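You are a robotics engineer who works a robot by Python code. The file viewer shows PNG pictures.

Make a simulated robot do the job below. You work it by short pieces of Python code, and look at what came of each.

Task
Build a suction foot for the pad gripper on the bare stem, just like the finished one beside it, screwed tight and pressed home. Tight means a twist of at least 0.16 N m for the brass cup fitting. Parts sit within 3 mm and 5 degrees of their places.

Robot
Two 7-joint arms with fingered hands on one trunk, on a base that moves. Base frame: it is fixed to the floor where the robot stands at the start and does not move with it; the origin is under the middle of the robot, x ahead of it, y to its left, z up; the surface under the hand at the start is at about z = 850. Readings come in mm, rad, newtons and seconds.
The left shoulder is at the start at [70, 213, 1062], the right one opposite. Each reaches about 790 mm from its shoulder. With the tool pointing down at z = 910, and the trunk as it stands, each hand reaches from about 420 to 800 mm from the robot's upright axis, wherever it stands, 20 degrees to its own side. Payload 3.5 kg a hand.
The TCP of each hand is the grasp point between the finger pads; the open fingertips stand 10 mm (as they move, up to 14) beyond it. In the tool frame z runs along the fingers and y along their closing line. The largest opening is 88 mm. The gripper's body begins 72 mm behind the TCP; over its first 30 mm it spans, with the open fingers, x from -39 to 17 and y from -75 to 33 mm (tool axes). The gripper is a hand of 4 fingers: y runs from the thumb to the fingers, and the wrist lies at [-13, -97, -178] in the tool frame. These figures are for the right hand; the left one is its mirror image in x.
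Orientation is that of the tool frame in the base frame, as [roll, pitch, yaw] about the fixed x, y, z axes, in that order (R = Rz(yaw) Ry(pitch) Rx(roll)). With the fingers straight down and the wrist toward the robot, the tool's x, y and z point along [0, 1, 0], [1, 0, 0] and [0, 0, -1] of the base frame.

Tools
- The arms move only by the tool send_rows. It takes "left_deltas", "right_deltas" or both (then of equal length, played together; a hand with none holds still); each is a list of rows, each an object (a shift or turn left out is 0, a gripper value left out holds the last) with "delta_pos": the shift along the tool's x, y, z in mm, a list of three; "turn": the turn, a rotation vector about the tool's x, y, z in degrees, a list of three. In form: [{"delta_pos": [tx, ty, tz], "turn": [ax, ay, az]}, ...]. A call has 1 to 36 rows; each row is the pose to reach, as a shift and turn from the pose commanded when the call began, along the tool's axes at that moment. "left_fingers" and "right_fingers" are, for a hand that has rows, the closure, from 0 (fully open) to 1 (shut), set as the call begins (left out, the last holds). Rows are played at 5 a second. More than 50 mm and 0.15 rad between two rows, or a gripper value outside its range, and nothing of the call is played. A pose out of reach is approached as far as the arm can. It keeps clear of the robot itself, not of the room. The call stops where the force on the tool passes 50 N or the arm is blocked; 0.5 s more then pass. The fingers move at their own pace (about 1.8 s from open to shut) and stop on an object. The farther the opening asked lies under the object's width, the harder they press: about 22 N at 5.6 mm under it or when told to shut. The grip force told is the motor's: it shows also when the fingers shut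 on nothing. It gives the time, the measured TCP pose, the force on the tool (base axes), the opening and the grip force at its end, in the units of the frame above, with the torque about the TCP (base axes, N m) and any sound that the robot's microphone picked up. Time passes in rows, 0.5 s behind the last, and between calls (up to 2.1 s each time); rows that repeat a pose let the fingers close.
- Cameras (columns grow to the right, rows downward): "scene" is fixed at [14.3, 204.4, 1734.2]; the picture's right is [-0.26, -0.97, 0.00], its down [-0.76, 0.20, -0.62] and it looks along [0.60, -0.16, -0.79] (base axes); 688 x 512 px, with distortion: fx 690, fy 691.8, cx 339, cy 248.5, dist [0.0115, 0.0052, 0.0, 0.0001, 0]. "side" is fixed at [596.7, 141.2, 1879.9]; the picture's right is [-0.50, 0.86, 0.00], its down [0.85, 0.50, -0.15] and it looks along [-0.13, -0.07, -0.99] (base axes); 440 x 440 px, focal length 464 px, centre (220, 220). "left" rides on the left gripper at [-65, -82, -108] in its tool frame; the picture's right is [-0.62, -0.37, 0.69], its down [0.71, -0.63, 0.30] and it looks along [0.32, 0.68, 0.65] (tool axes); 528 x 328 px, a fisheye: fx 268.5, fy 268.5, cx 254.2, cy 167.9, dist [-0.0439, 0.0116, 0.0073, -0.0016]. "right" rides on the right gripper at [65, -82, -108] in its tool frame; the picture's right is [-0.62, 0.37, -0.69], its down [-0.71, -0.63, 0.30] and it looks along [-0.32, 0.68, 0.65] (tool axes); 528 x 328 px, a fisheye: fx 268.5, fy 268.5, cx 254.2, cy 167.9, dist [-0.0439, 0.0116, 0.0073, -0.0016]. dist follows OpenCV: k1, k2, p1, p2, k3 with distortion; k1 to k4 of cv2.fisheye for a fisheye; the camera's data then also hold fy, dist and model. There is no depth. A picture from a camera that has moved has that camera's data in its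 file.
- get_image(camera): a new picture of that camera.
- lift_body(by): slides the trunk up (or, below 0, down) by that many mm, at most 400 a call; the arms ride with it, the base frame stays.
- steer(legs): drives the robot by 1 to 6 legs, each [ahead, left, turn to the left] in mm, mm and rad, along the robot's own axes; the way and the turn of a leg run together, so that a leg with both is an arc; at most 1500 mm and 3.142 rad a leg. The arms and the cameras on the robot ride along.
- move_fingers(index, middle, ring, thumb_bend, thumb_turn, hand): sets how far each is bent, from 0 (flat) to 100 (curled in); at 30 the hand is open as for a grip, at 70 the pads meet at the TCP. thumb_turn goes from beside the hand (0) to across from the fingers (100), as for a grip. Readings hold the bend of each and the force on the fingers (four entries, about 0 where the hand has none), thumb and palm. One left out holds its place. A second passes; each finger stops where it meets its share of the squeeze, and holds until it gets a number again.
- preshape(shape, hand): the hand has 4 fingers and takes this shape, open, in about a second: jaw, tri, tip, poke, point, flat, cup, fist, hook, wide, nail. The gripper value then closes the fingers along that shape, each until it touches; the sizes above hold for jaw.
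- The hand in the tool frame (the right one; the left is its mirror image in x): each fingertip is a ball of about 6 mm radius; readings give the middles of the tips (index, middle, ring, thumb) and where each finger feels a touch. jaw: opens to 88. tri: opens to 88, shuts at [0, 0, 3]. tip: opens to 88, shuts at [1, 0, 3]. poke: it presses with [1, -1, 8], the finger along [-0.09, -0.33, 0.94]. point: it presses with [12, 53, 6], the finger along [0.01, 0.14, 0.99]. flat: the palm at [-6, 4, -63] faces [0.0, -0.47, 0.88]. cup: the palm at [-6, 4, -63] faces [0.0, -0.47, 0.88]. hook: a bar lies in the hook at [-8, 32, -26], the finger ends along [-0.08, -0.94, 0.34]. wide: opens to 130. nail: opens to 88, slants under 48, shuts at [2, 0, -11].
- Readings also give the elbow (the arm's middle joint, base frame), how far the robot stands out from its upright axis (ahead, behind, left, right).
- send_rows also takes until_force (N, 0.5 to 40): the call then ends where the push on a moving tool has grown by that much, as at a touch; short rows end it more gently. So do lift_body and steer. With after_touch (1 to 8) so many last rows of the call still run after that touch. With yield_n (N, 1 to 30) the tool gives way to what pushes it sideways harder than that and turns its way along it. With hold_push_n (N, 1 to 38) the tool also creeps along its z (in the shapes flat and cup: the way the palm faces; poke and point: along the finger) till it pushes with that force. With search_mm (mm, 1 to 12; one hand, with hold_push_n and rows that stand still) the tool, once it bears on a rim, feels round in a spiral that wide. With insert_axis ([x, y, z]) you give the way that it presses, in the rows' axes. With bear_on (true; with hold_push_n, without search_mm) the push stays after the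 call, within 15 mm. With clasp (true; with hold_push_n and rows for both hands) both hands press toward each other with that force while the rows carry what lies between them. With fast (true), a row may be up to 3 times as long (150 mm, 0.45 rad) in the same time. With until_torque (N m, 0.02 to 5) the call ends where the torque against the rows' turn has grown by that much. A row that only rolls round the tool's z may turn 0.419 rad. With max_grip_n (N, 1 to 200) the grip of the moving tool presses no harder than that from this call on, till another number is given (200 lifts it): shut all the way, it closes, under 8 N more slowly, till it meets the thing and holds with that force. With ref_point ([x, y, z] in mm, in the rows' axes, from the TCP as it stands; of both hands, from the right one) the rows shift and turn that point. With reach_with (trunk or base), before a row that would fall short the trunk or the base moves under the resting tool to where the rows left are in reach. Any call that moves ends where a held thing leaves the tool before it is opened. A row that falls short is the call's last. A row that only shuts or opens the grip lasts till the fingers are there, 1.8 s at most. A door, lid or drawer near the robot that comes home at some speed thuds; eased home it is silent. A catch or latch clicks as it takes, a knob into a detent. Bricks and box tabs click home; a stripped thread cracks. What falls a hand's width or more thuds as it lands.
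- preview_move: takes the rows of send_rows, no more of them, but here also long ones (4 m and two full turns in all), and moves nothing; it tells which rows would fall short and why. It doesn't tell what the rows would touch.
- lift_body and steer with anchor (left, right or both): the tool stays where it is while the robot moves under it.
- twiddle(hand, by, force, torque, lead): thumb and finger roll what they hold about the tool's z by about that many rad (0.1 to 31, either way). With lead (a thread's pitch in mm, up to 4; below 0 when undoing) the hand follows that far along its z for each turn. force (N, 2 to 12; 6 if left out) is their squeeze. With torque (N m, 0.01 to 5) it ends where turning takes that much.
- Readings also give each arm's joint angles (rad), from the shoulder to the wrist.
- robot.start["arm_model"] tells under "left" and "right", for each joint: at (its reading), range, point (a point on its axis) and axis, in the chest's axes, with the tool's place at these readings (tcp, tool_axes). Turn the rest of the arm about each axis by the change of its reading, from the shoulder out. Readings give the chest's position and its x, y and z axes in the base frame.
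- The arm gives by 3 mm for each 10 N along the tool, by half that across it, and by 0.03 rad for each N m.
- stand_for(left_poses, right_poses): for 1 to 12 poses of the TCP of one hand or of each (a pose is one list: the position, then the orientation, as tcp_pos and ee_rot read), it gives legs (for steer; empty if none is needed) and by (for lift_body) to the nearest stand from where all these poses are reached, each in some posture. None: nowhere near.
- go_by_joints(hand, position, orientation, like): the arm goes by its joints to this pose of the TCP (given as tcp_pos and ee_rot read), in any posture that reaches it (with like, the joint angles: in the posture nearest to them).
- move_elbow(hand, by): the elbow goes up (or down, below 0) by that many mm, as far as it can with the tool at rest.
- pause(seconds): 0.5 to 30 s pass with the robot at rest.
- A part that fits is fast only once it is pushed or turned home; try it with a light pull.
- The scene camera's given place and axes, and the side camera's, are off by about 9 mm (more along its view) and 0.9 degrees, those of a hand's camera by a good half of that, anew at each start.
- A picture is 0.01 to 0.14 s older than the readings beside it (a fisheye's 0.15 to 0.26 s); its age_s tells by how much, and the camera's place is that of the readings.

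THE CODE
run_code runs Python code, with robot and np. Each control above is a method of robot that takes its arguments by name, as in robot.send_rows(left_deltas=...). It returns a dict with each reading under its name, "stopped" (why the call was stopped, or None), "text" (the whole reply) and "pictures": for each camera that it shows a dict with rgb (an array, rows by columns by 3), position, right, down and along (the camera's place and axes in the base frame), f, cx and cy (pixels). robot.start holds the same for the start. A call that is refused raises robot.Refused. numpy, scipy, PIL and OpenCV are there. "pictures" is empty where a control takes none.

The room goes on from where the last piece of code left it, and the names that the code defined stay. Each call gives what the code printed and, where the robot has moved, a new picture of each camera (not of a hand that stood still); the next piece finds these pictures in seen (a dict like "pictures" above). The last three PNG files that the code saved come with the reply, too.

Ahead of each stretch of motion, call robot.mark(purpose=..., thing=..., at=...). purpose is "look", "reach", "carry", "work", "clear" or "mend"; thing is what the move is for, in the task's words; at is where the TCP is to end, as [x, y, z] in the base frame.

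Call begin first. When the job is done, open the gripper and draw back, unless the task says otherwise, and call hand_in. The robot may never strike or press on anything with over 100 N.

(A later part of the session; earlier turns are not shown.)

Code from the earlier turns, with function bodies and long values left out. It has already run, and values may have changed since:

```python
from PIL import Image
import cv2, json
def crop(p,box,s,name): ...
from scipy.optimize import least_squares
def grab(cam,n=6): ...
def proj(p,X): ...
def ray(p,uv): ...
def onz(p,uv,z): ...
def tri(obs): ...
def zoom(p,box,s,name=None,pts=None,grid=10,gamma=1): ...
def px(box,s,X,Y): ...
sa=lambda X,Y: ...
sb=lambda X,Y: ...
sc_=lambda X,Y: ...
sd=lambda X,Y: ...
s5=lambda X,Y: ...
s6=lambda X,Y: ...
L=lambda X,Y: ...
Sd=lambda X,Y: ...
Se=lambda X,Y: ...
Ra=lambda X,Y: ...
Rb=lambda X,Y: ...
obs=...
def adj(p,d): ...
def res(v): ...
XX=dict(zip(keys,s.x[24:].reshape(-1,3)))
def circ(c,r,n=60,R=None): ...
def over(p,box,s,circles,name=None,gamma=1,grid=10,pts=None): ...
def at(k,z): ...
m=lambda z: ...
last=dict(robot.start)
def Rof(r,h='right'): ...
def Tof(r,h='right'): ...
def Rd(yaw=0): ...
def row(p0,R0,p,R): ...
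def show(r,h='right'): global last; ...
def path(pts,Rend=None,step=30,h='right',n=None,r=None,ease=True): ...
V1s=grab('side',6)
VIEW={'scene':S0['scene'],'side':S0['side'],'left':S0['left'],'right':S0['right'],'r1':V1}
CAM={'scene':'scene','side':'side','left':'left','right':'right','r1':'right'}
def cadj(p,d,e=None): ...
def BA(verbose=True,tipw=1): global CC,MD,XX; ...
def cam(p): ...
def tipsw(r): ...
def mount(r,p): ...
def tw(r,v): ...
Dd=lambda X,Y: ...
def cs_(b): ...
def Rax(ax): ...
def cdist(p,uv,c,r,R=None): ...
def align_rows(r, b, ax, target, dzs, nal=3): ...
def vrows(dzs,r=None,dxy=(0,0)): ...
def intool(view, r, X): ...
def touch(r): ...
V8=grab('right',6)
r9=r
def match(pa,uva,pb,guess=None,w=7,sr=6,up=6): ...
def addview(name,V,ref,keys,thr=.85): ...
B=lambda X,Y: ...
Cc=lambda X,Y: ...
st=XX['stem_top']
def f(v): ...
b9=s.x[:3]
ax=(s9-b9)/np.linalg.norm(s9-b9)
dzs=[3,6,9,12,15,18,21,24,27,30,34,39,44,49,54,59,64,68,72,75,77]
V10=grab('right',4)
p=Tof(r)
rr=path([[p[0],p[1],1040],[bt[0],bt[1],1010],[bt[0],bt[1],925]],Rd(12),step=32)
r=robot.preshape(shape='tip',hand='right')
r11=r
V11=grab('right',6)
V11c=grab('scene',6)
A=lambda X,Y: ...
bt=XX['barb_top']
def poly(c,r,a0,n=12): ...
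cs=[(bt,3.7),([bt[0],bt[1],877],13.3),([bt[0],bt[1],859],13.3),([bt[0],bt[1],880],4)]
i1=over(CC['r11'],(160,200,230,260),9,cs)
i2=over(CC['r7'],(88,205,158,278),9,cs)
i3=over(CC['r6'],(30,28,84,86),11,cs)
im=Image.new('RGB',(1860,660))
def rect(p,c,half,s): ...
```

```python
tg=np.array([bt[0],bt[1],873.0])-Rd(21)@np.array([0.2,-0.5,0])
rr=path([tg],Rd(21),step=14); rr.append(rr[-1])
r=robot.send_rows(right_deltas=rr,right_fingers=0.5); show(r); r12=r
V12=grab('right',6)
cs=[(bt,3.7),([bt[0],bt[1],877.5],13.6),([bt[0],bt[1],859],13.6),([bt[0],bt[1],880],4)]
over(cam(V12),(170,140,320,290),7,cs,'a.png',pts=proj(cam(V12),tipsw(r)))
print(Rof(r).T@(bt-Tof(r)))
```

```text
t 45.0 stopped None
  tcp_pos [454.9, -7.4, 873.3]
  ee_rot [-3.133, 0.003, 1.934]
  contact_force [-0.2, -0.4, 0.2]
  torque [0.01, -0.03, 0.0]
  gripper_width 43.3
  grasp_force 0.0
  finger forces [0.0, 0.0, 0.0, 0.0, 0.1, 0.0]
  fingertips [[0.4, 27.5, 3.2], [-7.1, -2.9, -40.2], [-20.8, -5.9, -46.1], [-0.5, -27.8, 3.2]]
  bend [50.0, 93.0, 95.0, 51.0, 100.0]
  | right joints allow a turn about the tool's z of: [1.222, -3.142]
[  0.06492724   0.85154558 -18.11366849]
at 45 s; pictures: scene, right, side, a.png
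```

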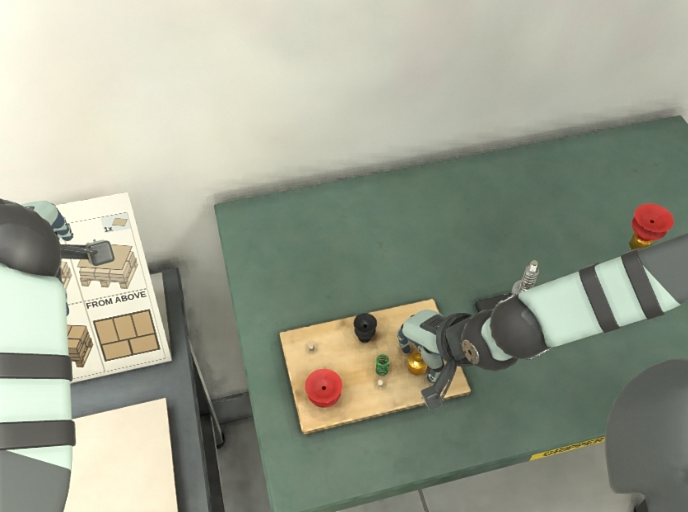

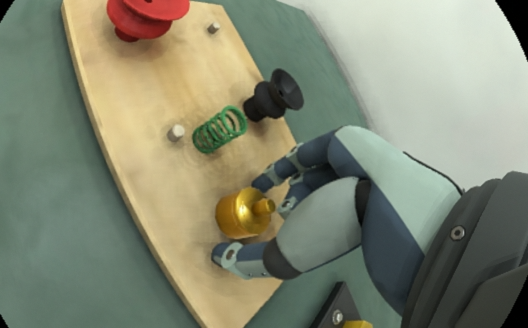

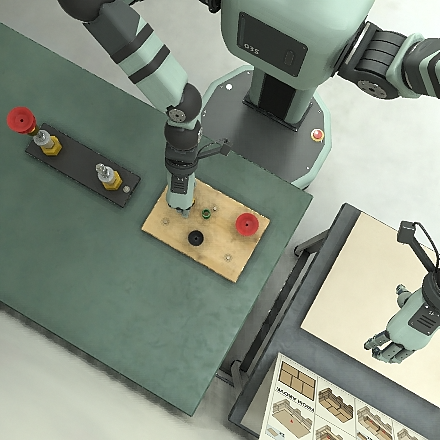

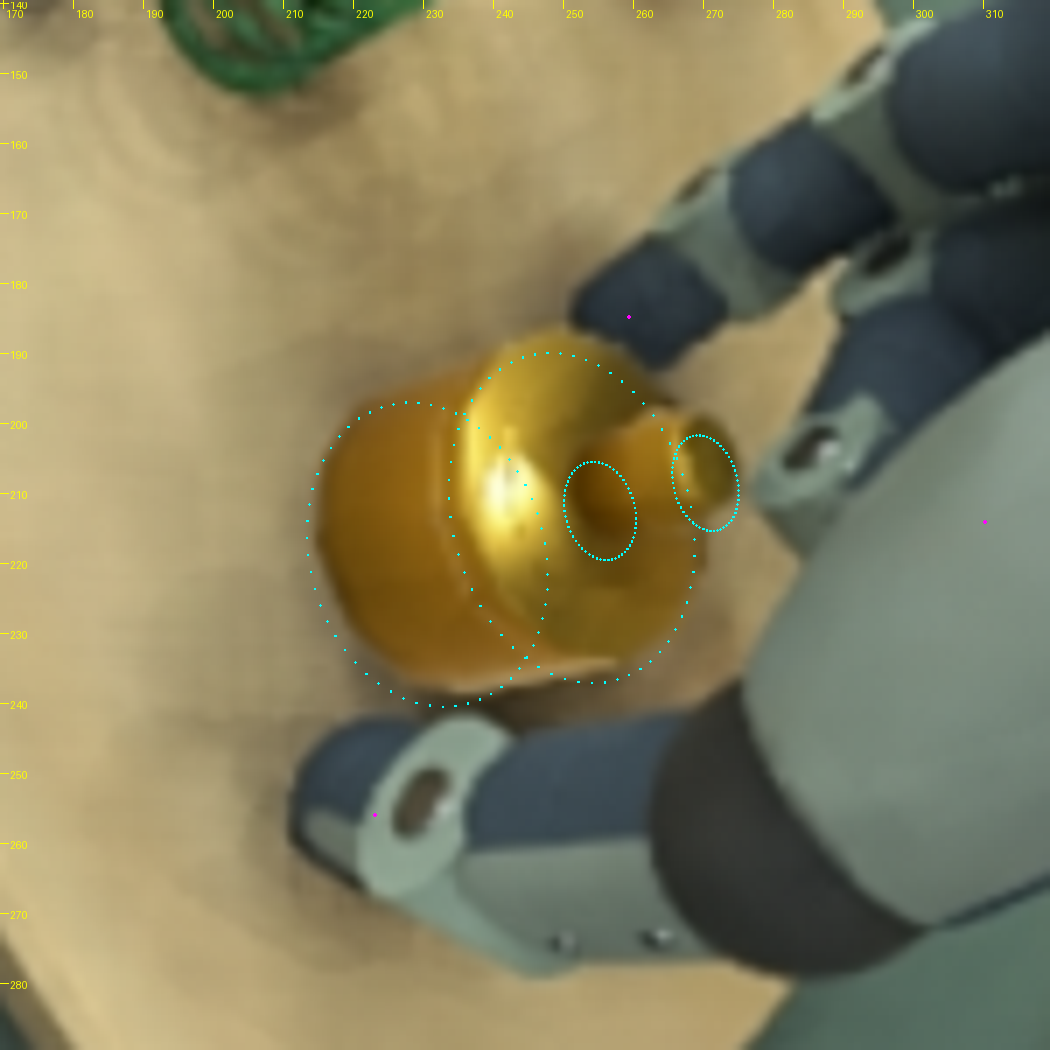

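```python
r=robot.send_rows(right_deltas=[{'delta_pos':[0.2,2.5,0]}]*8,right_fingers=1.0,max_grip_n=9); show(r); r13=r; print(touch(r))
V13=grab('right',6)
over(cam(V13),(170,140,320,290),7,cs,'a.png',pts=proj(cam(V13),tipsw(r)))
```

```text
t 47.7 stopped None
  tcp_pos [457.2, -7.0, 873.2]
  ee_rot [-3.133, 0.003, 1.934]
  contact_force [0.2, 0.0, 1.4]
  torque [0.01, 0.05, -0.02]
  gripper_width 19.3
  grasp_force 7.1
  finger forces [5.8, 0.0, 0.0, 0.0, 5.5, 0.0]
  fingertips [[0.3, 14.9, 4.0], [-6.8, -1.7, -49.3], [-20.9, -4.6, -54.2], [0.6, -18.1, 2.7]]
  bend [61.0, 100.0, 100.0, 60.0, 100.0]
  | right joints allow a turn about the tool's z of: [1.222, -3.142]
right_touch: [[0.6, 11.9, 4.2], -, -, [2.0, -13.4, 2.8]]
at 48 s; pictures: scene, right, side, a.png
```

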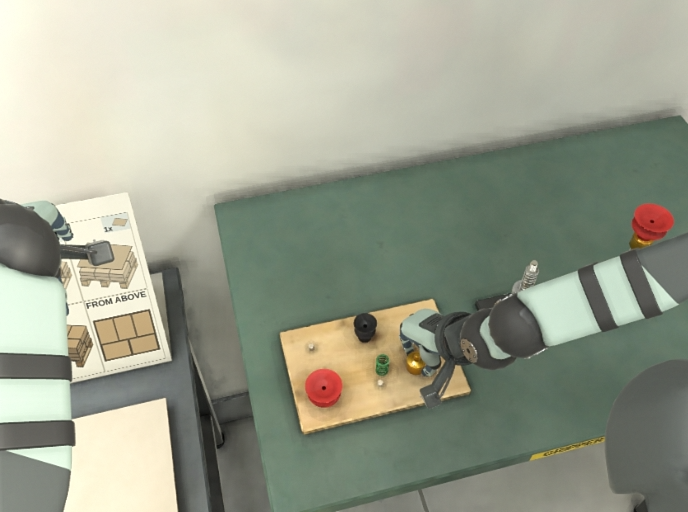

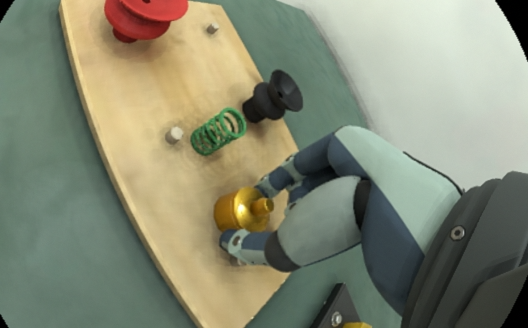

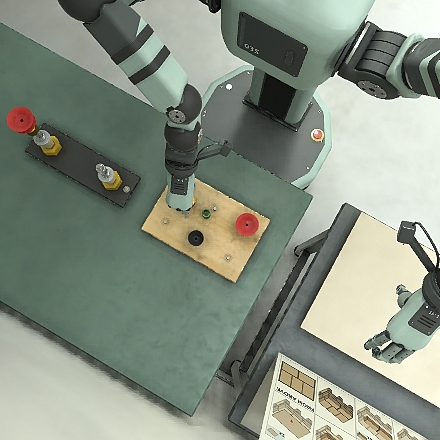

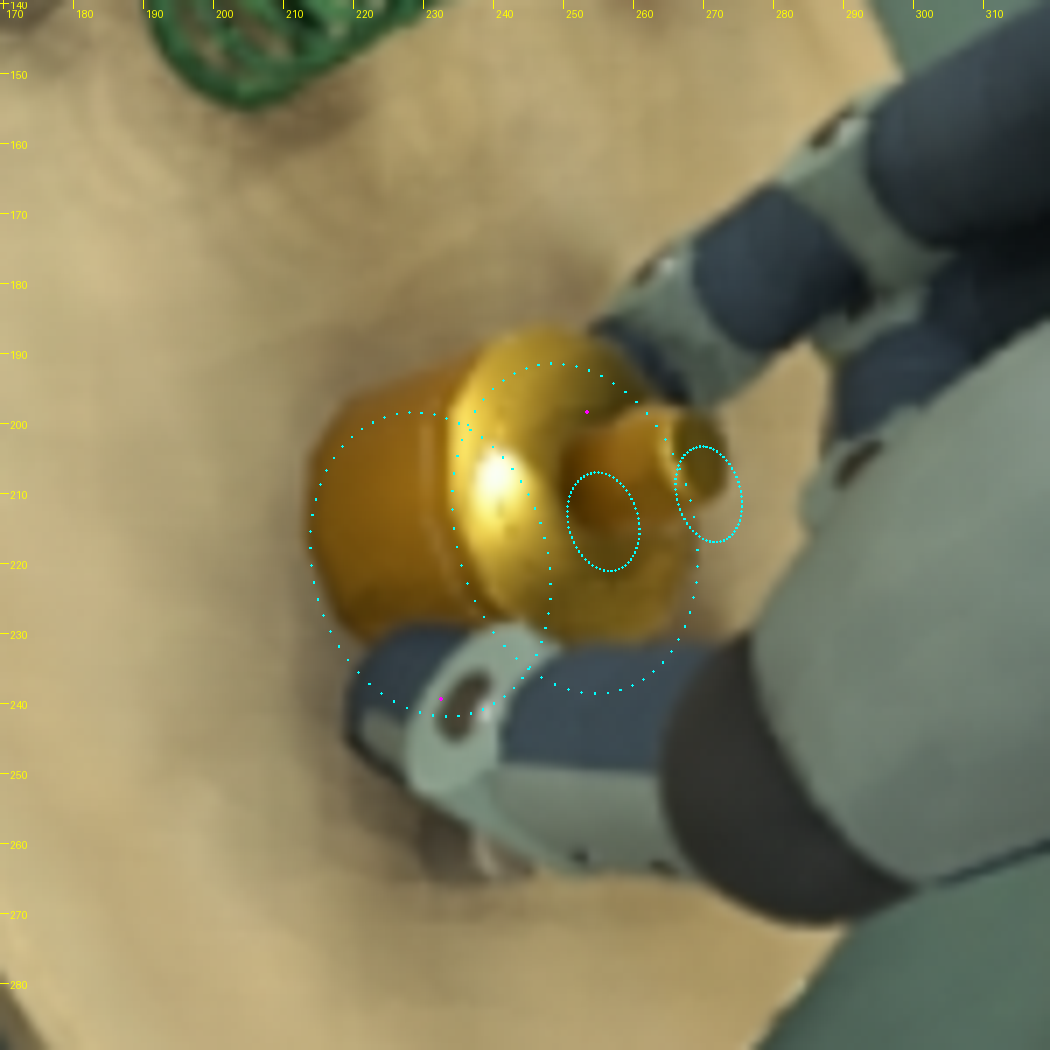

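```python
robot.mark(purpose='carry',thing='brass cup fitting onto the stem',at=[501,-178,1000])
p=Tof(last)
rr=path([[p[0],p[1],1040],[501,-179,1050],[501,-179,1016]],Rd(21),step=30)
rr=[{'delta_pos':[0,0,-3],'turn':[0,0,0]}]+rr+[rr[-1]]
print([np.round(Tof(last)+Rof(last)@np.array(q['delta_pos'])).tolist() for q in rr])
r=robot.send_rows(right_deltas=rr); show(r); r14=r; print(touch(r))
V14=grab('right',8); V14c=grab('scene',8); V14s=grab('side',8)
zoom(V14,(120,170,290,280),7,'a.png')
zoom(V14c,(505,215,575,290),13,'b.png')
zoom(V14s,(65,135,135,200),14,'c.png')
```

```text
[[457.0, -7.0, 876.0], [457.0, -7.0, 882.0], [457.0, -7.0, 896.0], [457.0, -7.0, 914.0], [457.0, -7.0, 935.0], [458.0, -8.0, 959.0], [458.0, -11.0, 984.0], [461.0, -21.0, 1010.0], [466.0, -40.0, 1030.0], [472.0, -65.0, 1041.0], [479.0, -91.0, 1045.0], [485.0, -116.0, 1046.0], [491.0, -139.0, 1046.0], [496.0, -160.0, 1044.0], [500.0, -175.0, 1038.0], [501.0, -179.0, 1025.0], [501.0, -179.0, 1016.0], [501.0, -179.0, 1016.0]]
t 51.5 stopped None
  tcp_pos [501.2, -178.3, 1013.7]
  ee_rot [3.138, -0.002, 1.933]
  contact_force [0.8, 0.0, -1.2]
  torque [0.0, -0.04, 0.01]
  gripper_width 20.0
  grasp_force 8.9
  finger forces [7.4, 0.0, 0.1, 0.0, 7.4, 0.0]
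  fingertips [[-0.7, 14.7, 3.5], [-6.8, -1.7, -49.3], [-20.6, -4.1, -55.6], [0.2, -18.3, 1.9]]
  bend [62.0, 100.0, 100.0, 60.0, 100.0]
  | right joints allow a turn about the tool's z of: [1.92, -3.84]
right_touch: [[1.2, 11.3, 3.2], -, -, [2.7, -13.7, 3.4]]
at 52 s; pictures: scene, right, side, a.png, b.png, c.png
```

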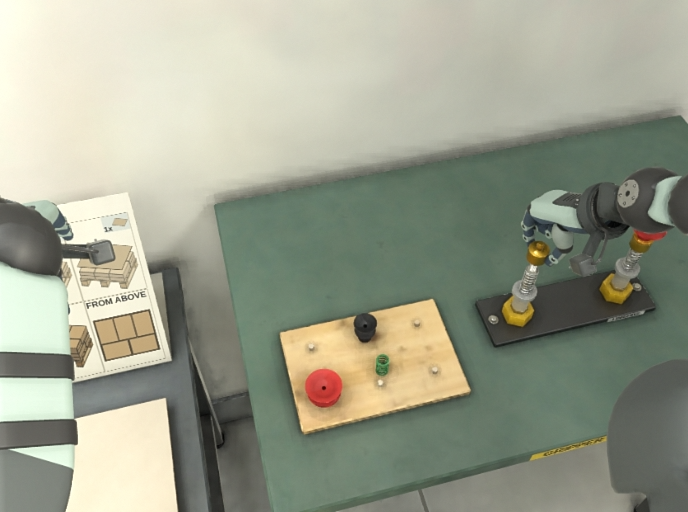

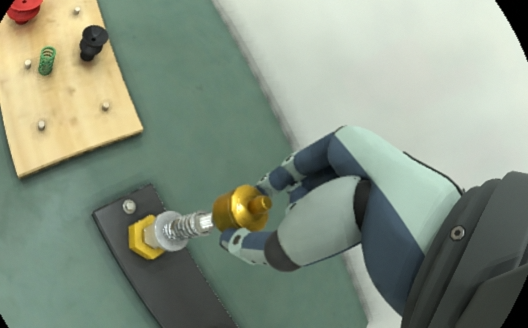

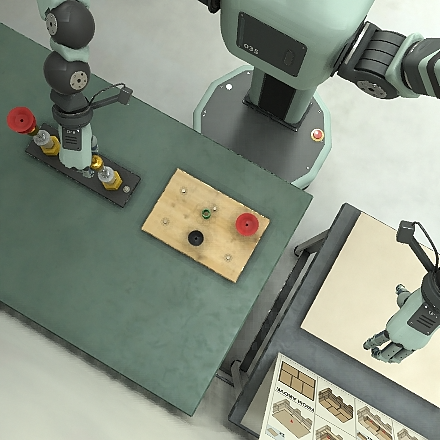

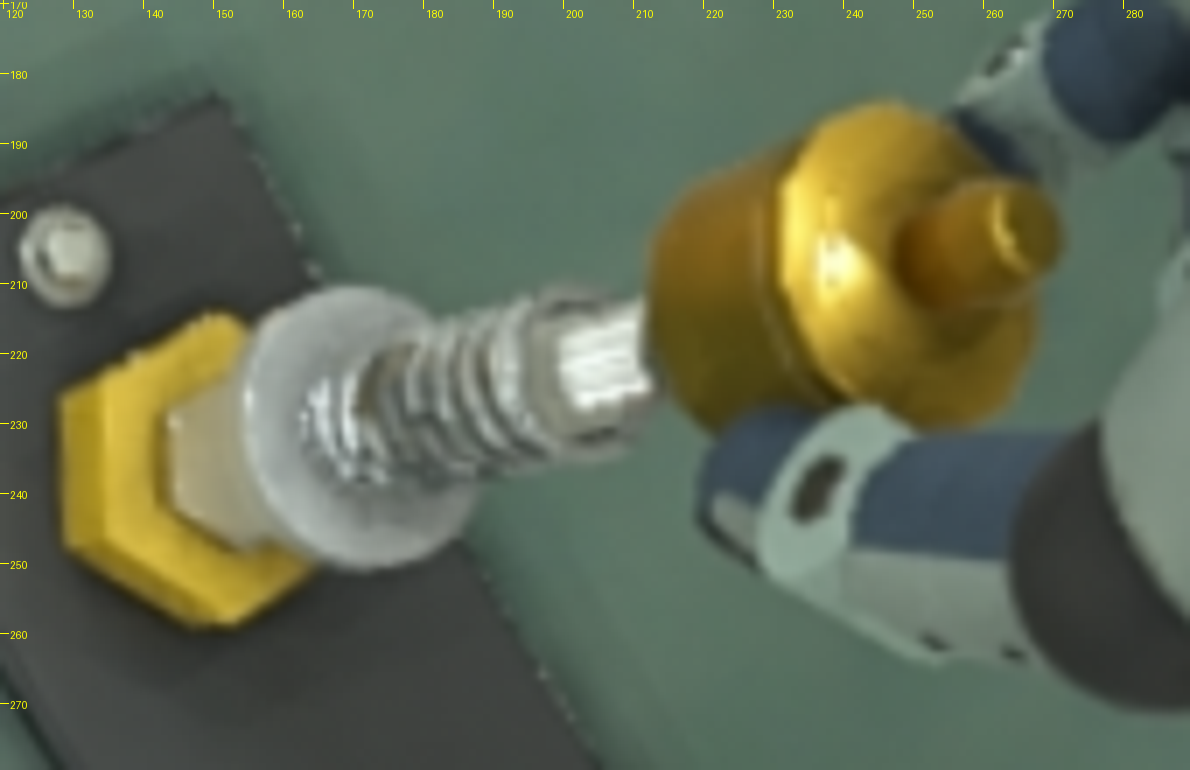

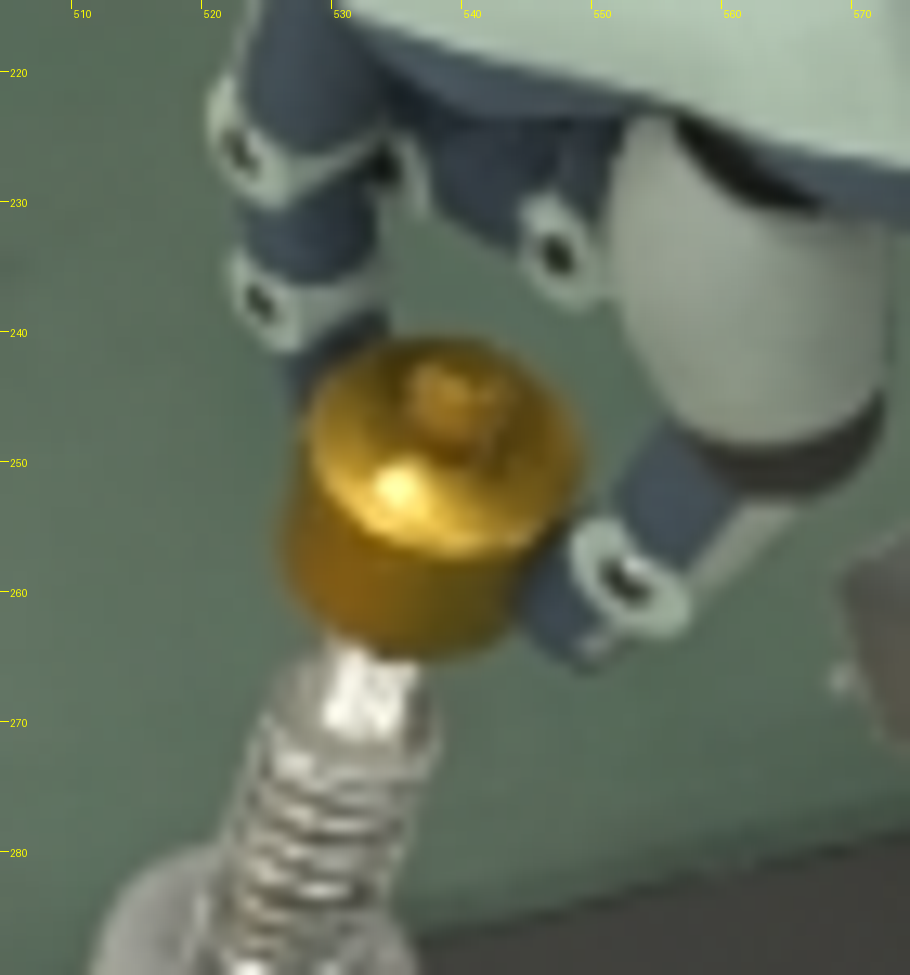

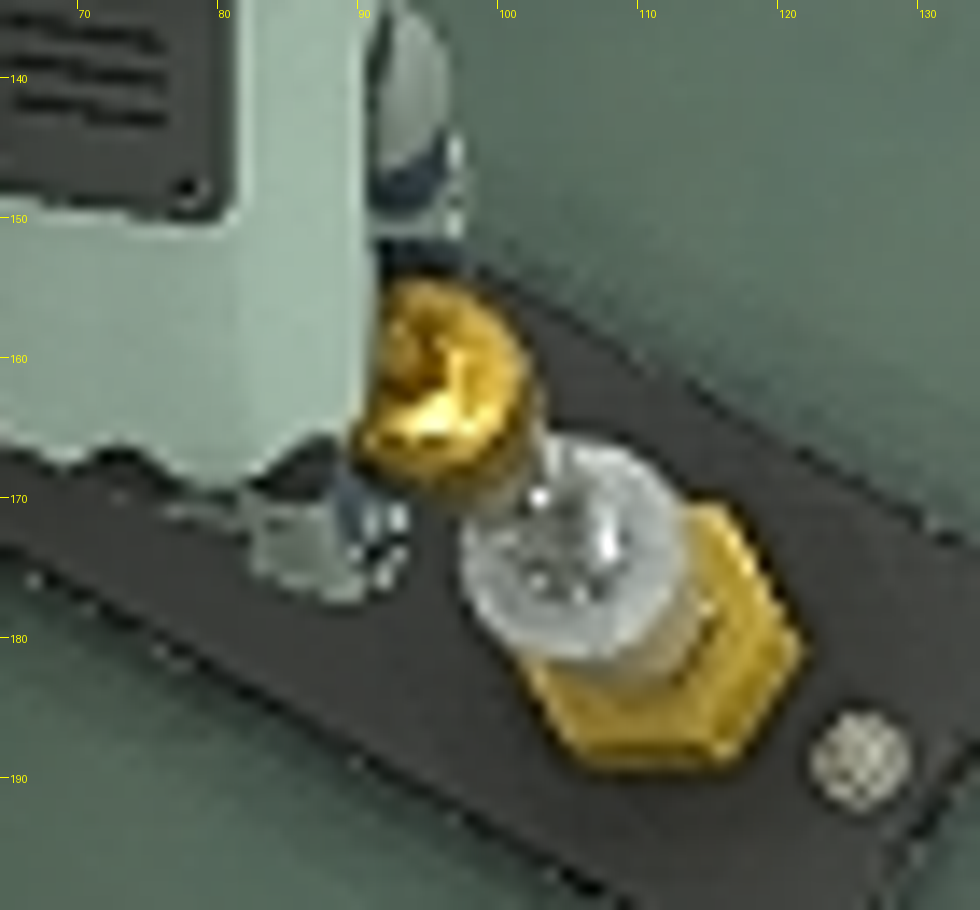

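```python
addview('r14',V14,'r9',['black_hole','green_top','peg1','peg2','tray_fr','tray_nr','screwL','plate_fl'])
A=lambda X,Y:px((120,170),7,X,Y); B=lambda X,Y:px((505,215),13,X,Y); Cc=lambda X,Y:px((65,135),14,X,Y)
obs['flange']['r14']=A(365,428)
BA(verbose=False)
for k in ['flange','stem_top','screwL']: print(k,XX[k].round(1),{c:np.round(proj(CC[c],XX[k])[0]-uv,1).tolist() for c,uv in obs[k].items()})
st=XX['stem_top']
E=[('r14',0,[A(*a) for a in [(646,300),(650,255),(680,200),(655,360),(690,415)]]),
   ('r14',18.8,[A(*a) for a in [(780,200),(782,270),(810,345),(830,120),(885,100),(935,112),(1036,340),(1020,395),(985,421)]]),
   ('scene',0,[B(*a) for a in [(278,540),(293,595),(330,633),(420,661),(480,648)]]),
   ('scene',18.8,[B(*a) for a in [(306,430),(340,372),(430,338),(500,352),(560,400),(584,465),(450,557),(520,545)]]),
   ('side',18.8,[Cc(*a) for a in [(430,277),(490,300),(527,360)]]),
   ('side',0,[Cc(*a) for a in [(545,420),(520,490),(470,513)]])]
def fitpart(E,PTS,b0,rad=13.5,prior=None):
    def f(v):
        b=v[:3]; ax=np.array([v[3],v[4],1.]); ax/=np.linalg.norm(ax); R=Rax(ax); o=[]
        for c,h,us in E:
            rr_=rad[h] if isinstance(rad,dict) else rad
            o+=[(cdist(CC[c],u,b+h*ax,rr_+v[5],R)-(v[6] if c in('scene','side') else 0))*(1.5 if c=='scene' else 1) for u in us]
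        for c,h,u in PTS: o+=list(2*(proj(CC[c],b+h*ax)[0]-u))
        o+=[v[5]/.5,v[6]/.5]
        if prior: o+=prior(b,ax)
        return o
    s=least_squares(f,np.r_[b0,0.001,0.001,0.01,0.01],diff_step=None,jac='3-point'); v=s.x
    ax=np.array([v[3],v[4],1.]); ax/=np.linalg.norm(ax)
    print('fit',v.round(3),'sd',(0.5*np.sqrt(np.diag(np.linalg.inv(s.jac.T@s.jac)))).round(3),'rms',np.sqrt(np.mean(s.fun**2)).round(2))
    return v[:3],ax
b14,ax14=fitpart(E,[('r14',32.4,A(1027,228)),('scene',32.4,B(458,383))],[500.5,-175,1001])
print('bottom-stem',b14-st,'tilt',np.degrees(np.arccos(ax14[2])),'in tool',intool('r14',r14,b14+11*ax14))
R_=Rax(ax14); cs=[(b14,13.5,60,R_),(b14+18.8*ax14,13.5,60,R_),(b14+32.4*ax14,3.7,30,R_),(st,5),(st-[0,0,12],6),([st[0],st[1],XX['flange'][2]],16.7)]
over(CC['r14'],(120,170,290,280),7,cs,'a.png')
i1=over(CC['scene']|{'rgb':V14c['rgb']},(505,230,565,310),12,cs); i2=over(CC['side']|{'rgb':V14s['rgb']},(80,145,125,190),16,cs)
im=Image.new('RGB',(1440,960)); im.paste(i1,(0,0)); im.paste(i2,(720,0)); im.save('b.png')
```

```text
black_hole [-1.8  1.2] 0.98
green_top [-1.7  1.7] 0.9
peg1 [-1.7  1.3] 0.99
peg2 [-1.8  1.5] 0.44
tray_fr [-2.   0.5] 0.99
tray_nr [-1.3  1. ] 0.99
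screwL [-2.3  0.8] 0.96
plate_fl [-2.2  0.7] 0.98
flange [ 500.7 -177.2  925. ] {'r9': [-0.3, 0.1], 'side': [0.3, 0.1], 'r14': [0.4, -0.0]}
stem_top [ 500.6 -177.4  988.4] {'scene': [0.0, 0.2], 'side': [0.1, -0.3], 'right': [0.2, -0.2]}
screwL [ 501.2 -140.8  863.4] {'scene': [0.1, -0.3], 'side': [0.1, -0.0], 'right': [0.0, 0.1], 'r4': [0.1, -0.0], 'r6': [-0.5, -0.0], 'r9': [0.1, -0.1], 'r14': [0.3, 0.1]}
fit [ 500.789 -177.269 1002.209   -0.063    0.05    -0.141    0.218] sd [0.307 0.212 0.354 0.009 0.007 0.094 0.093] rms 1.0
bottom-stem [ 0.19883921  0.1097416  13.8489715 ] tilt 4.619427530771144 in tool [ 2.27263772 -1.32758354  1.55059329]
at 52 s; pictures: a.png, b.png
```

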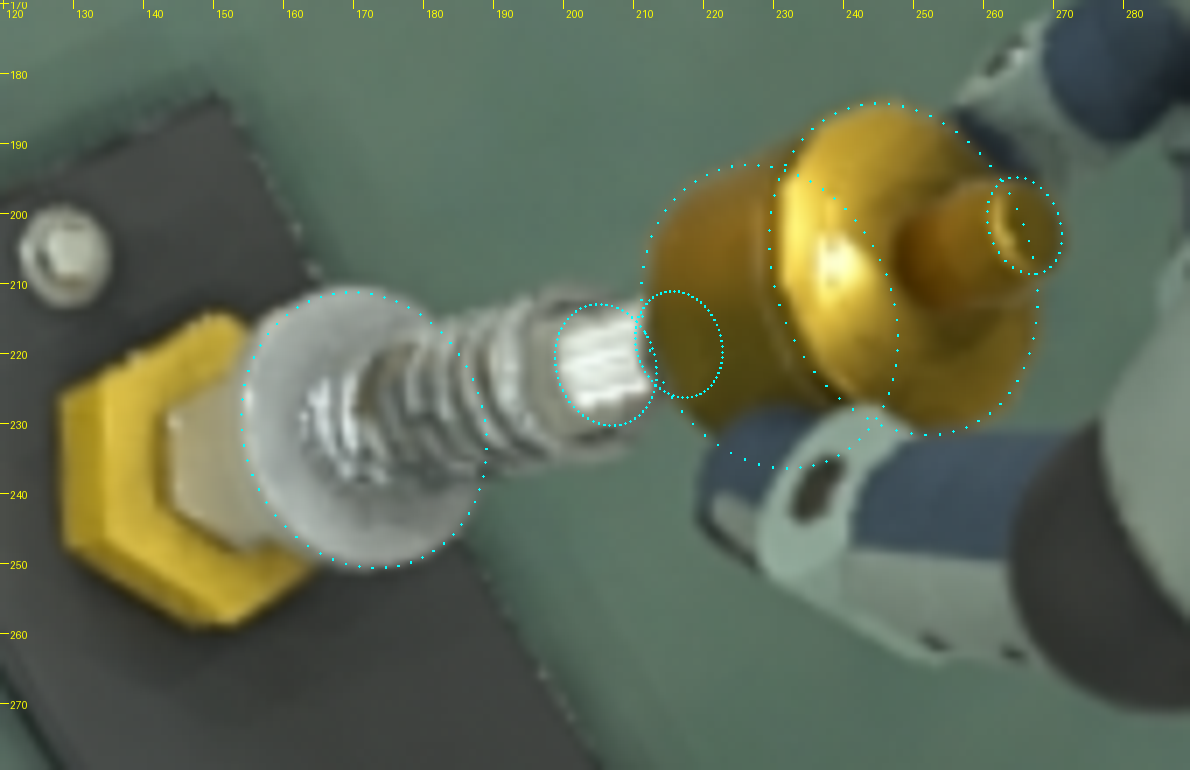

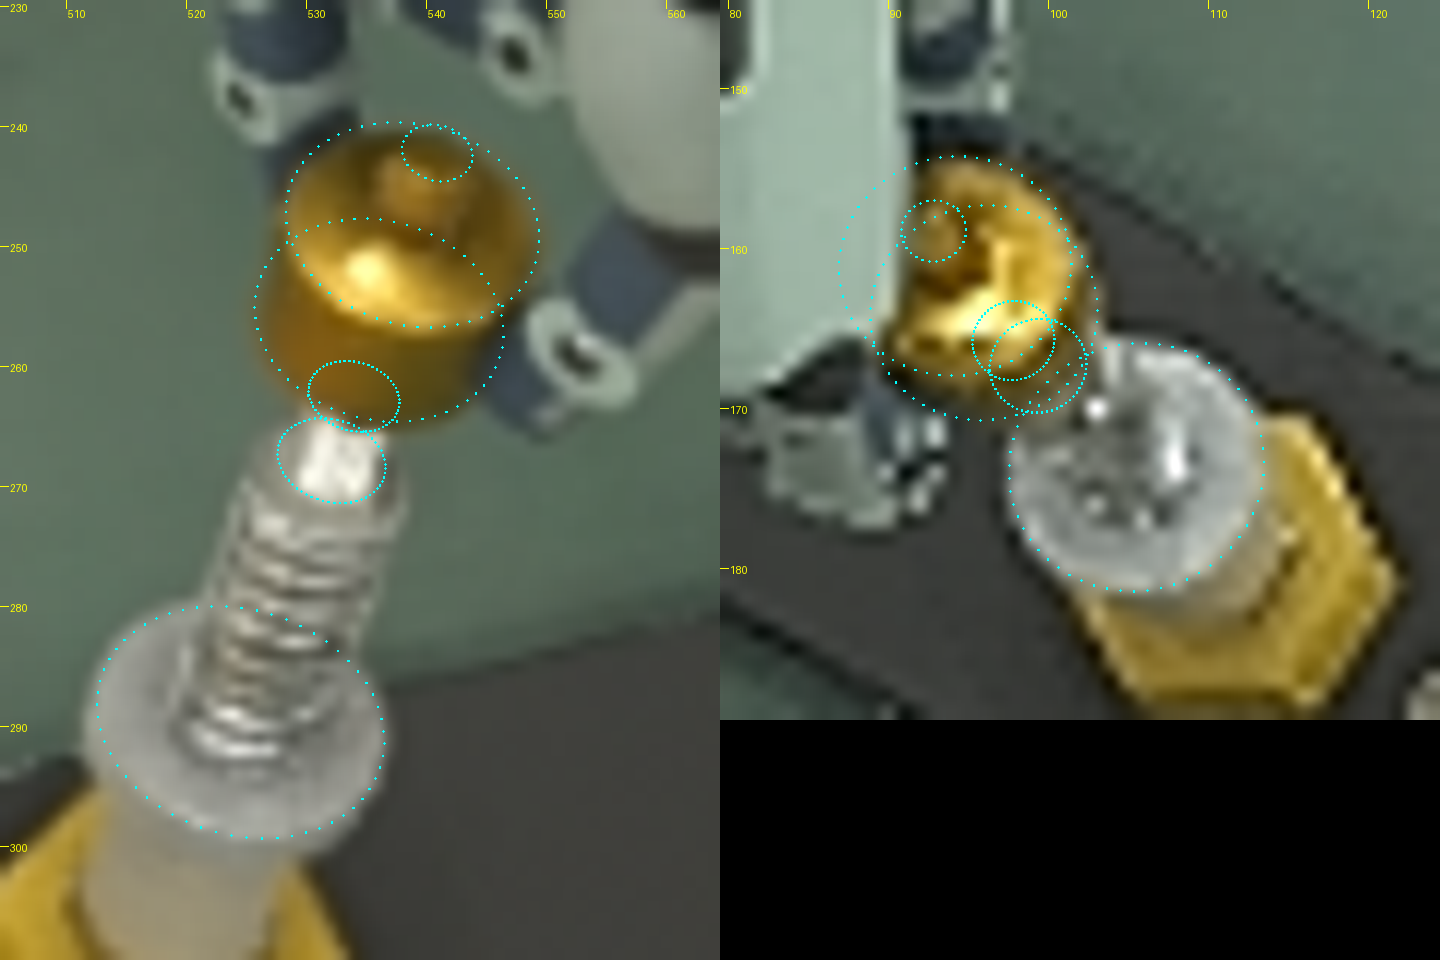

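```python
b14,ax14=fitpart(E,[('r14',32.4,A(1027,228))],[500.5,-175,1001])
print('bottom-stem',b14-st,'tilt',np.degrees(np.arccos(ax14[2])),'in tool',intool('r14',r14,b14+11*ax14), Rof(r14).T@ax14)
R_=Rax(ax14); cs=[(b14,13.5,60,R_),(b14+18.8*ax14,13.5,60,R_),(b14+32.4*ax14,3.7,30,R_),(st,5),(st-[0,0,12],6),([st[0],st[1],XX['flange'][2]],16.7)]
over(CC['r14'],(180,170,290,250),10,cs,'a.png')
i1=over(CC['scene']|{'rgb':V14c['rgb']},(505,230,565,290),12,cs); i2=over(CC['side']|{'rgb':V14s['rgb']},(80,145,125,190),16,cs)
im=Image.new('RGB',(1440,720)); im.paste(i1,(0,0)); im.paste(i2,(720,0)); im.save('b.png')
```

```text
fit [ 500.558 -177.064 1002.442   -0.056    0.038   -0.126    0.214] sd [0.322 0.23  0.397 0.01  0.007 0.098 0.094] rms 0.73
bottom-stem [-0.03269026  0.31397105 14.08237094] tilt 3.875672073705846 in tool [ 2.38907068 -1.45059831  1.30611937] [ 0.05697876 -0.03572799 -0.9977359 ]
at 52 s; pictures: a.png, b.png
```

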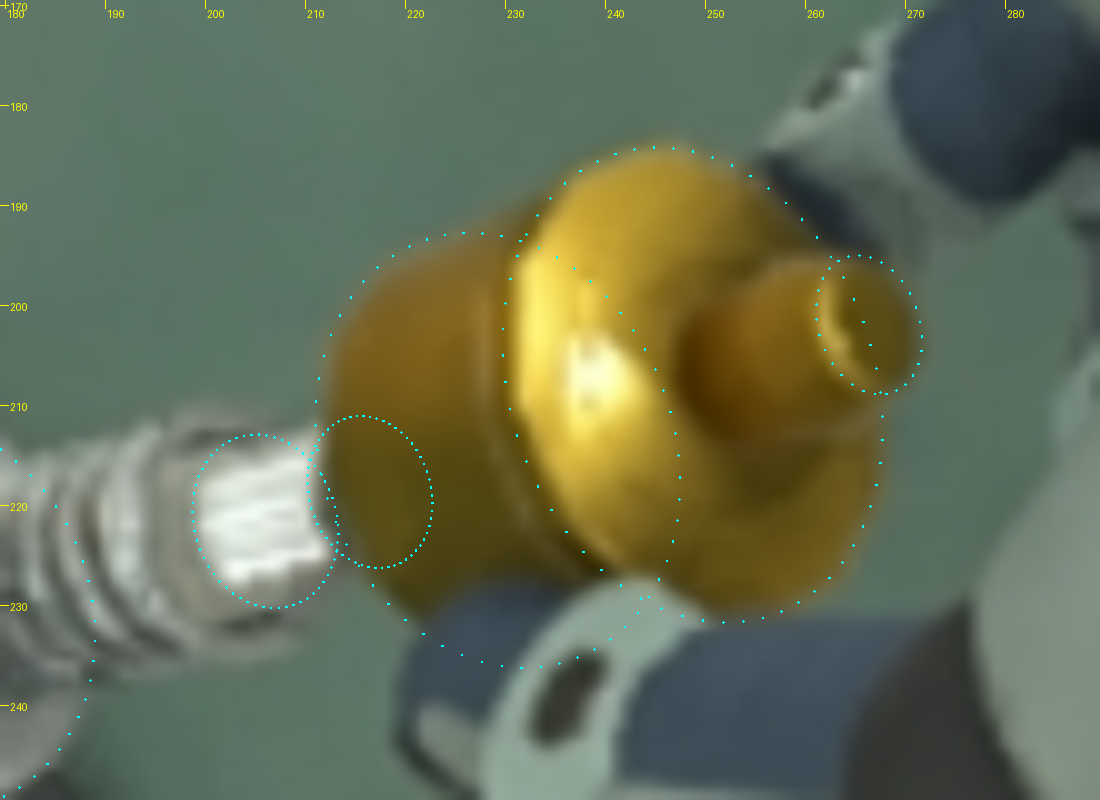

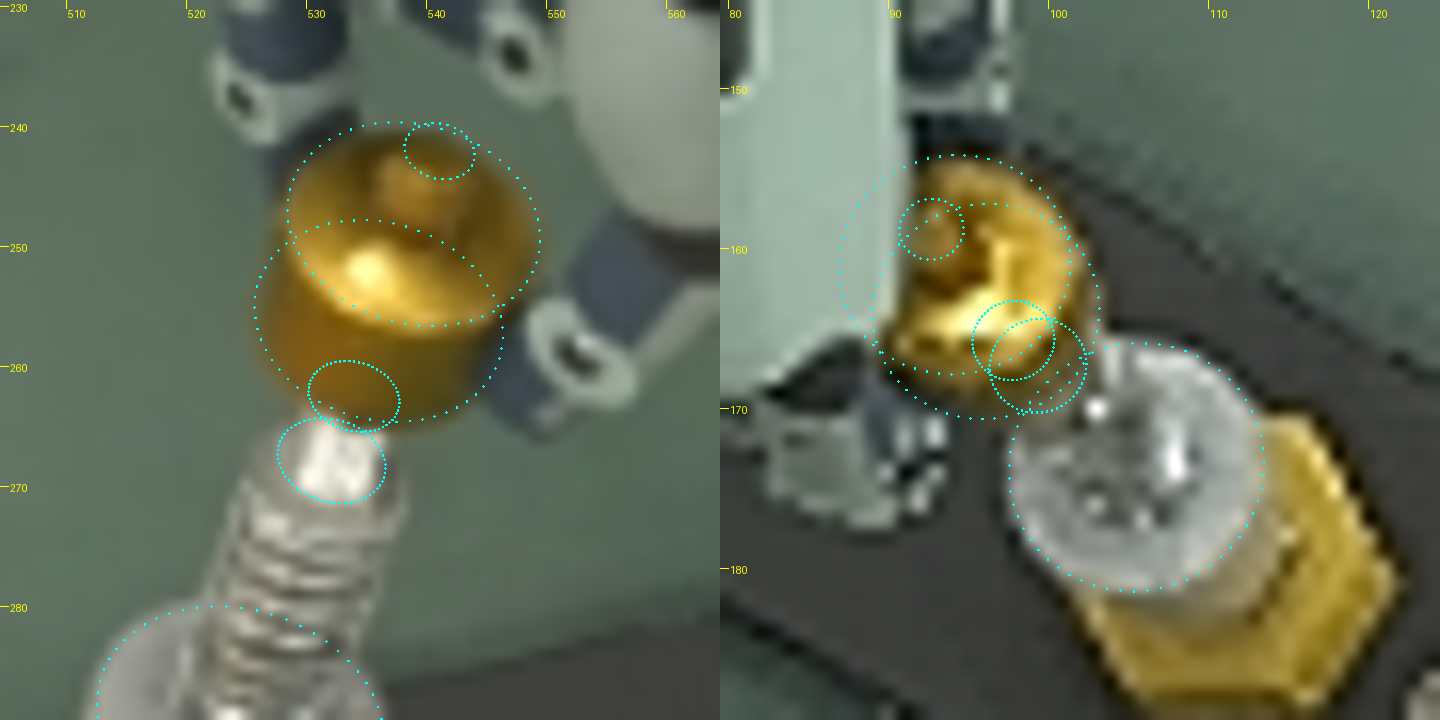

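```python
axu=np.array([ax14[0]*.85,ax14[1]*.85,1]); axu/=np.linalg.norm(axu)
dzs=[2.5,5,7.5,9.5,11,12.5,14,15,16,17,18,19,20,21,22,23,24]
rr=align_rows(r14,b14,axu,st[:2],dzs)
r=robot.send_rows(right_deltas=rr,until_force=2.5); show(r); r15=r; print(touch(r))
V15=grab('right',8); V15c=grab('scene',8); V15s=grab('side',8)
zoom(V15,(120,170,290,280),7,'a.png')
zoom(V15c,(505,225,575,300),13,'b.png')
```

```text
t 55.4 stopped stopped in row 17 (right hand): the force on the tool changed by as much as was asked; the commanded pose now lies on the row's line, as far along as the tool got
  tcp_pos [503.3, -180.2, 993.1]
  ee_rot [-3.11, -0.051, 1.932]
  contact_force [-0.4, -0.3, 0.5]
  torque [0.03, -0.02, 0.0]
  gripper_width 20.3
  grasp_force 8.9
  finger forces [8.2, 0.0, 0.0, 0.1, 7.6, 0.0]
  fingertips [[-0.7, 14.7, 3.5], [-6.8, -1.7, -49.3], [-20.6, -4.1, -55.6], [0.3, -17.2, 2.2]]
  bend [62.0, 100.0, 100.0, 60.0, 100.0]
  | right joints allow a turn about the tool's z of: [1.92, -3.84]
  | stopped in row 17 (right hand): the force on the tool changed by as much as was asked; the commanded pose now lies on the row's line, as far along as the tool got
right_touch: [[0.6, 11.8, 2.7], -, -, [0.8, -13.1, 1.4]]
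at 55 s; pictures: scene, right, side, a.png, b.png
```

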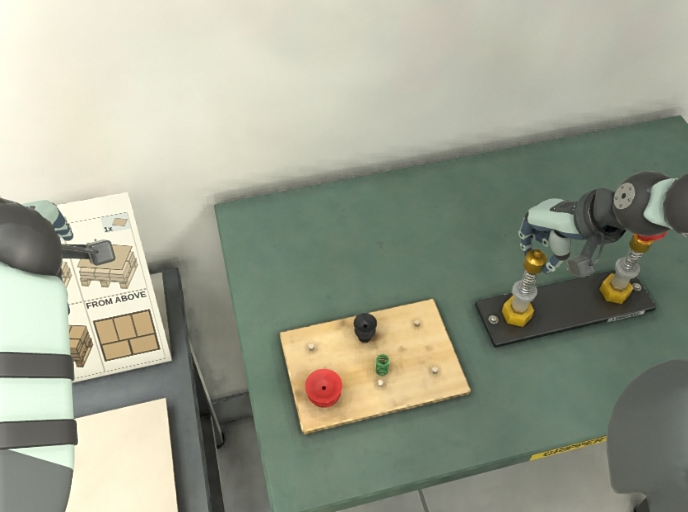

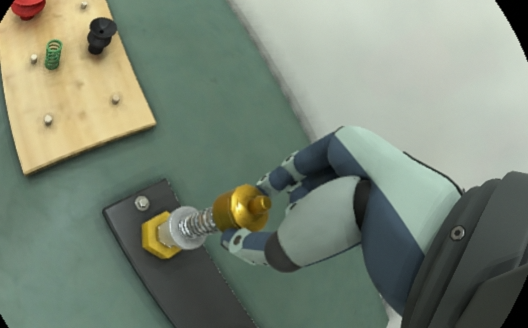

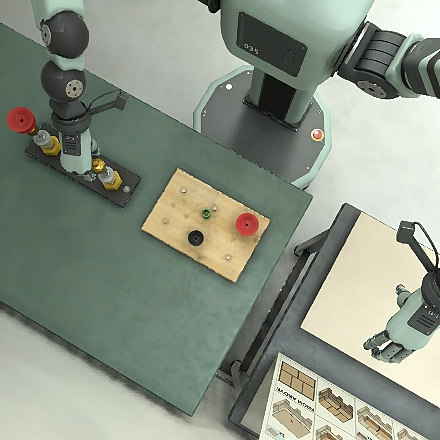

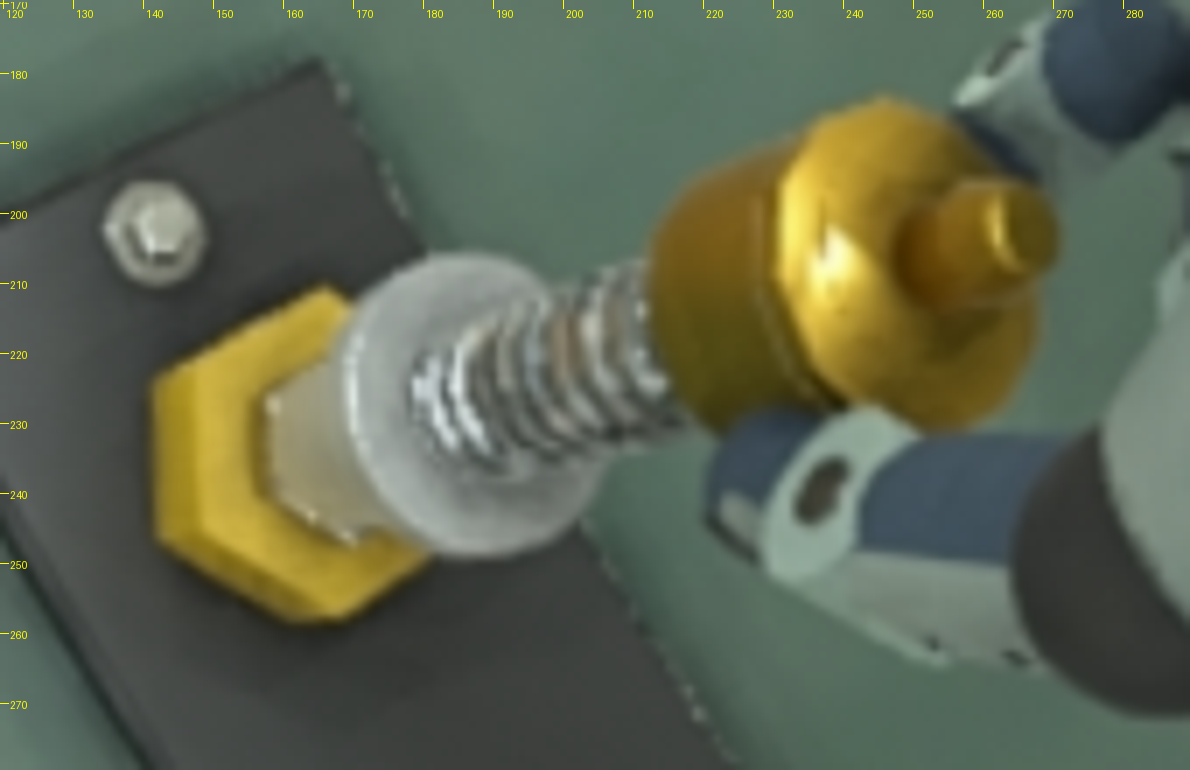

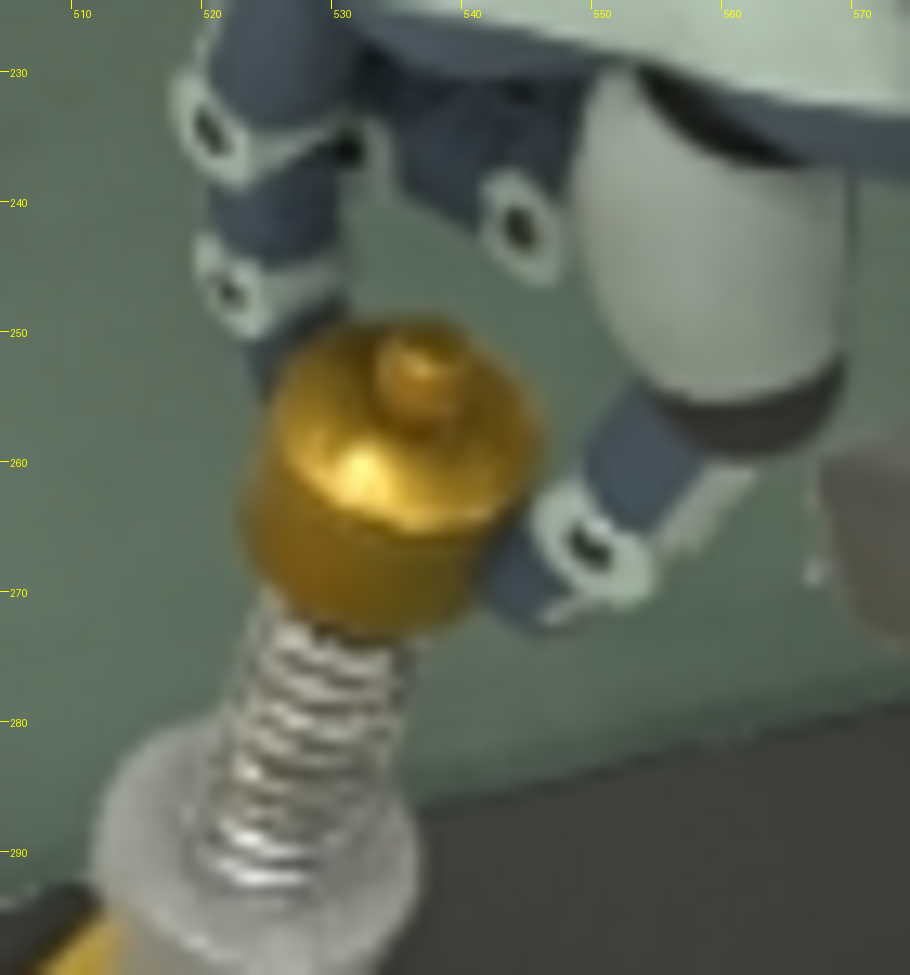

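```python
addview('r15',V15,'r14',['black_hole','green_top','peg1','tray_fr','tray_nr','screwL','plate_fl'])
A=lambda X,Y:px((120,170),7,X,Y); B=lambda X,Y:px((505,225),13,X,Y)
BA(verbose=False); st=XX['stem_top']; print(st)
E=[('r15',0,[A(*a) for a in [(649,300),(652,255),(682,200),(657,360),(692,415)]]),
   ('r15',18.8,[A(*a) for a in [(778,200),(780,270),(810,348),(830,118),(885,97),(935,112),(1038,335),(1020,395),(985,421)]]),
   ('scene',0,[B(*a) for a in [(240,520),(258,580),(300,618),(380,644),(440,632)]]),
   ('scene',18.8,[B(*a) for a in [(269,410),(305,345),(390,315),(470,330),(520,375),(546,440),(415,535),(490,520)]])]
b15,ax15=fitpart(E,[('r15',32.4,A(1023,227))],[500.5,-177,982],prior=lambda b,ax:list((b[:2]-st[:2])/.5))
print('bottom-stem',b15-st,'tilt',np.degrees(np.arccos(ax15[2])),'in tool',intool('r15',r15,b15+11*ax15))
mh=XX['model_hole']; mf=XX['model_flange']; print(mh,mf)
m=lambda z:[mf[0],mf[1],z]
cs=[(m(975.5),13.4),(m(975.5+18.8),13.4),(m(mf[2]),16.7),(m(mh[2]+6.5),25)]
i1=over(CC['scene'],(610,195,680,280),11,cs); i2=over(CC['right'],(170,280,260,328),11,cs); i3=over(CC['side']|{'rgb':V1s['rgb']},(0,100,60,150),9,cs)
im=Image.new('RGB',(1760,980)); im.paste(i1,(0,0)); im.paste(i2,(770,0)); im.paste(i3,(770,530)); im.save('a.png')
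```

```text
black_hole [ 1.5 -1.5] 0.98
green_top [ 1.3 -1.3] 0.89
peg1 [ 1.3 -1.5] 0.98
tray_fr [ 1.7 -0.5] 0.99
tray_nr [ 0.8 -0.7] 1.0
screwL [ 1.5 -0.7] 0.94
plate_fl [ 1.8 -0.3] 0.97
[ 500.64277004 -177.41203839  988.33500135]
fit [ 500.877 -177.781  982.041   -0.032    0.016   -0.079    0.323] sd [0.207 0.166 0.338 0.009 0.006 0.09  0.1  ] rms 0.55
bottom-stem [ 0.23404685 -0.36910785 -6.29408559] tilt 2.0322361670599842 in tool [ 3.36786965 -1.63785638 -0.00969802]
[ 500.47037716 -337.64670969 1026.26668522] [ 500.4496816  -337.28169105  925.88161982]
at 55 s; pictures: a.png
```

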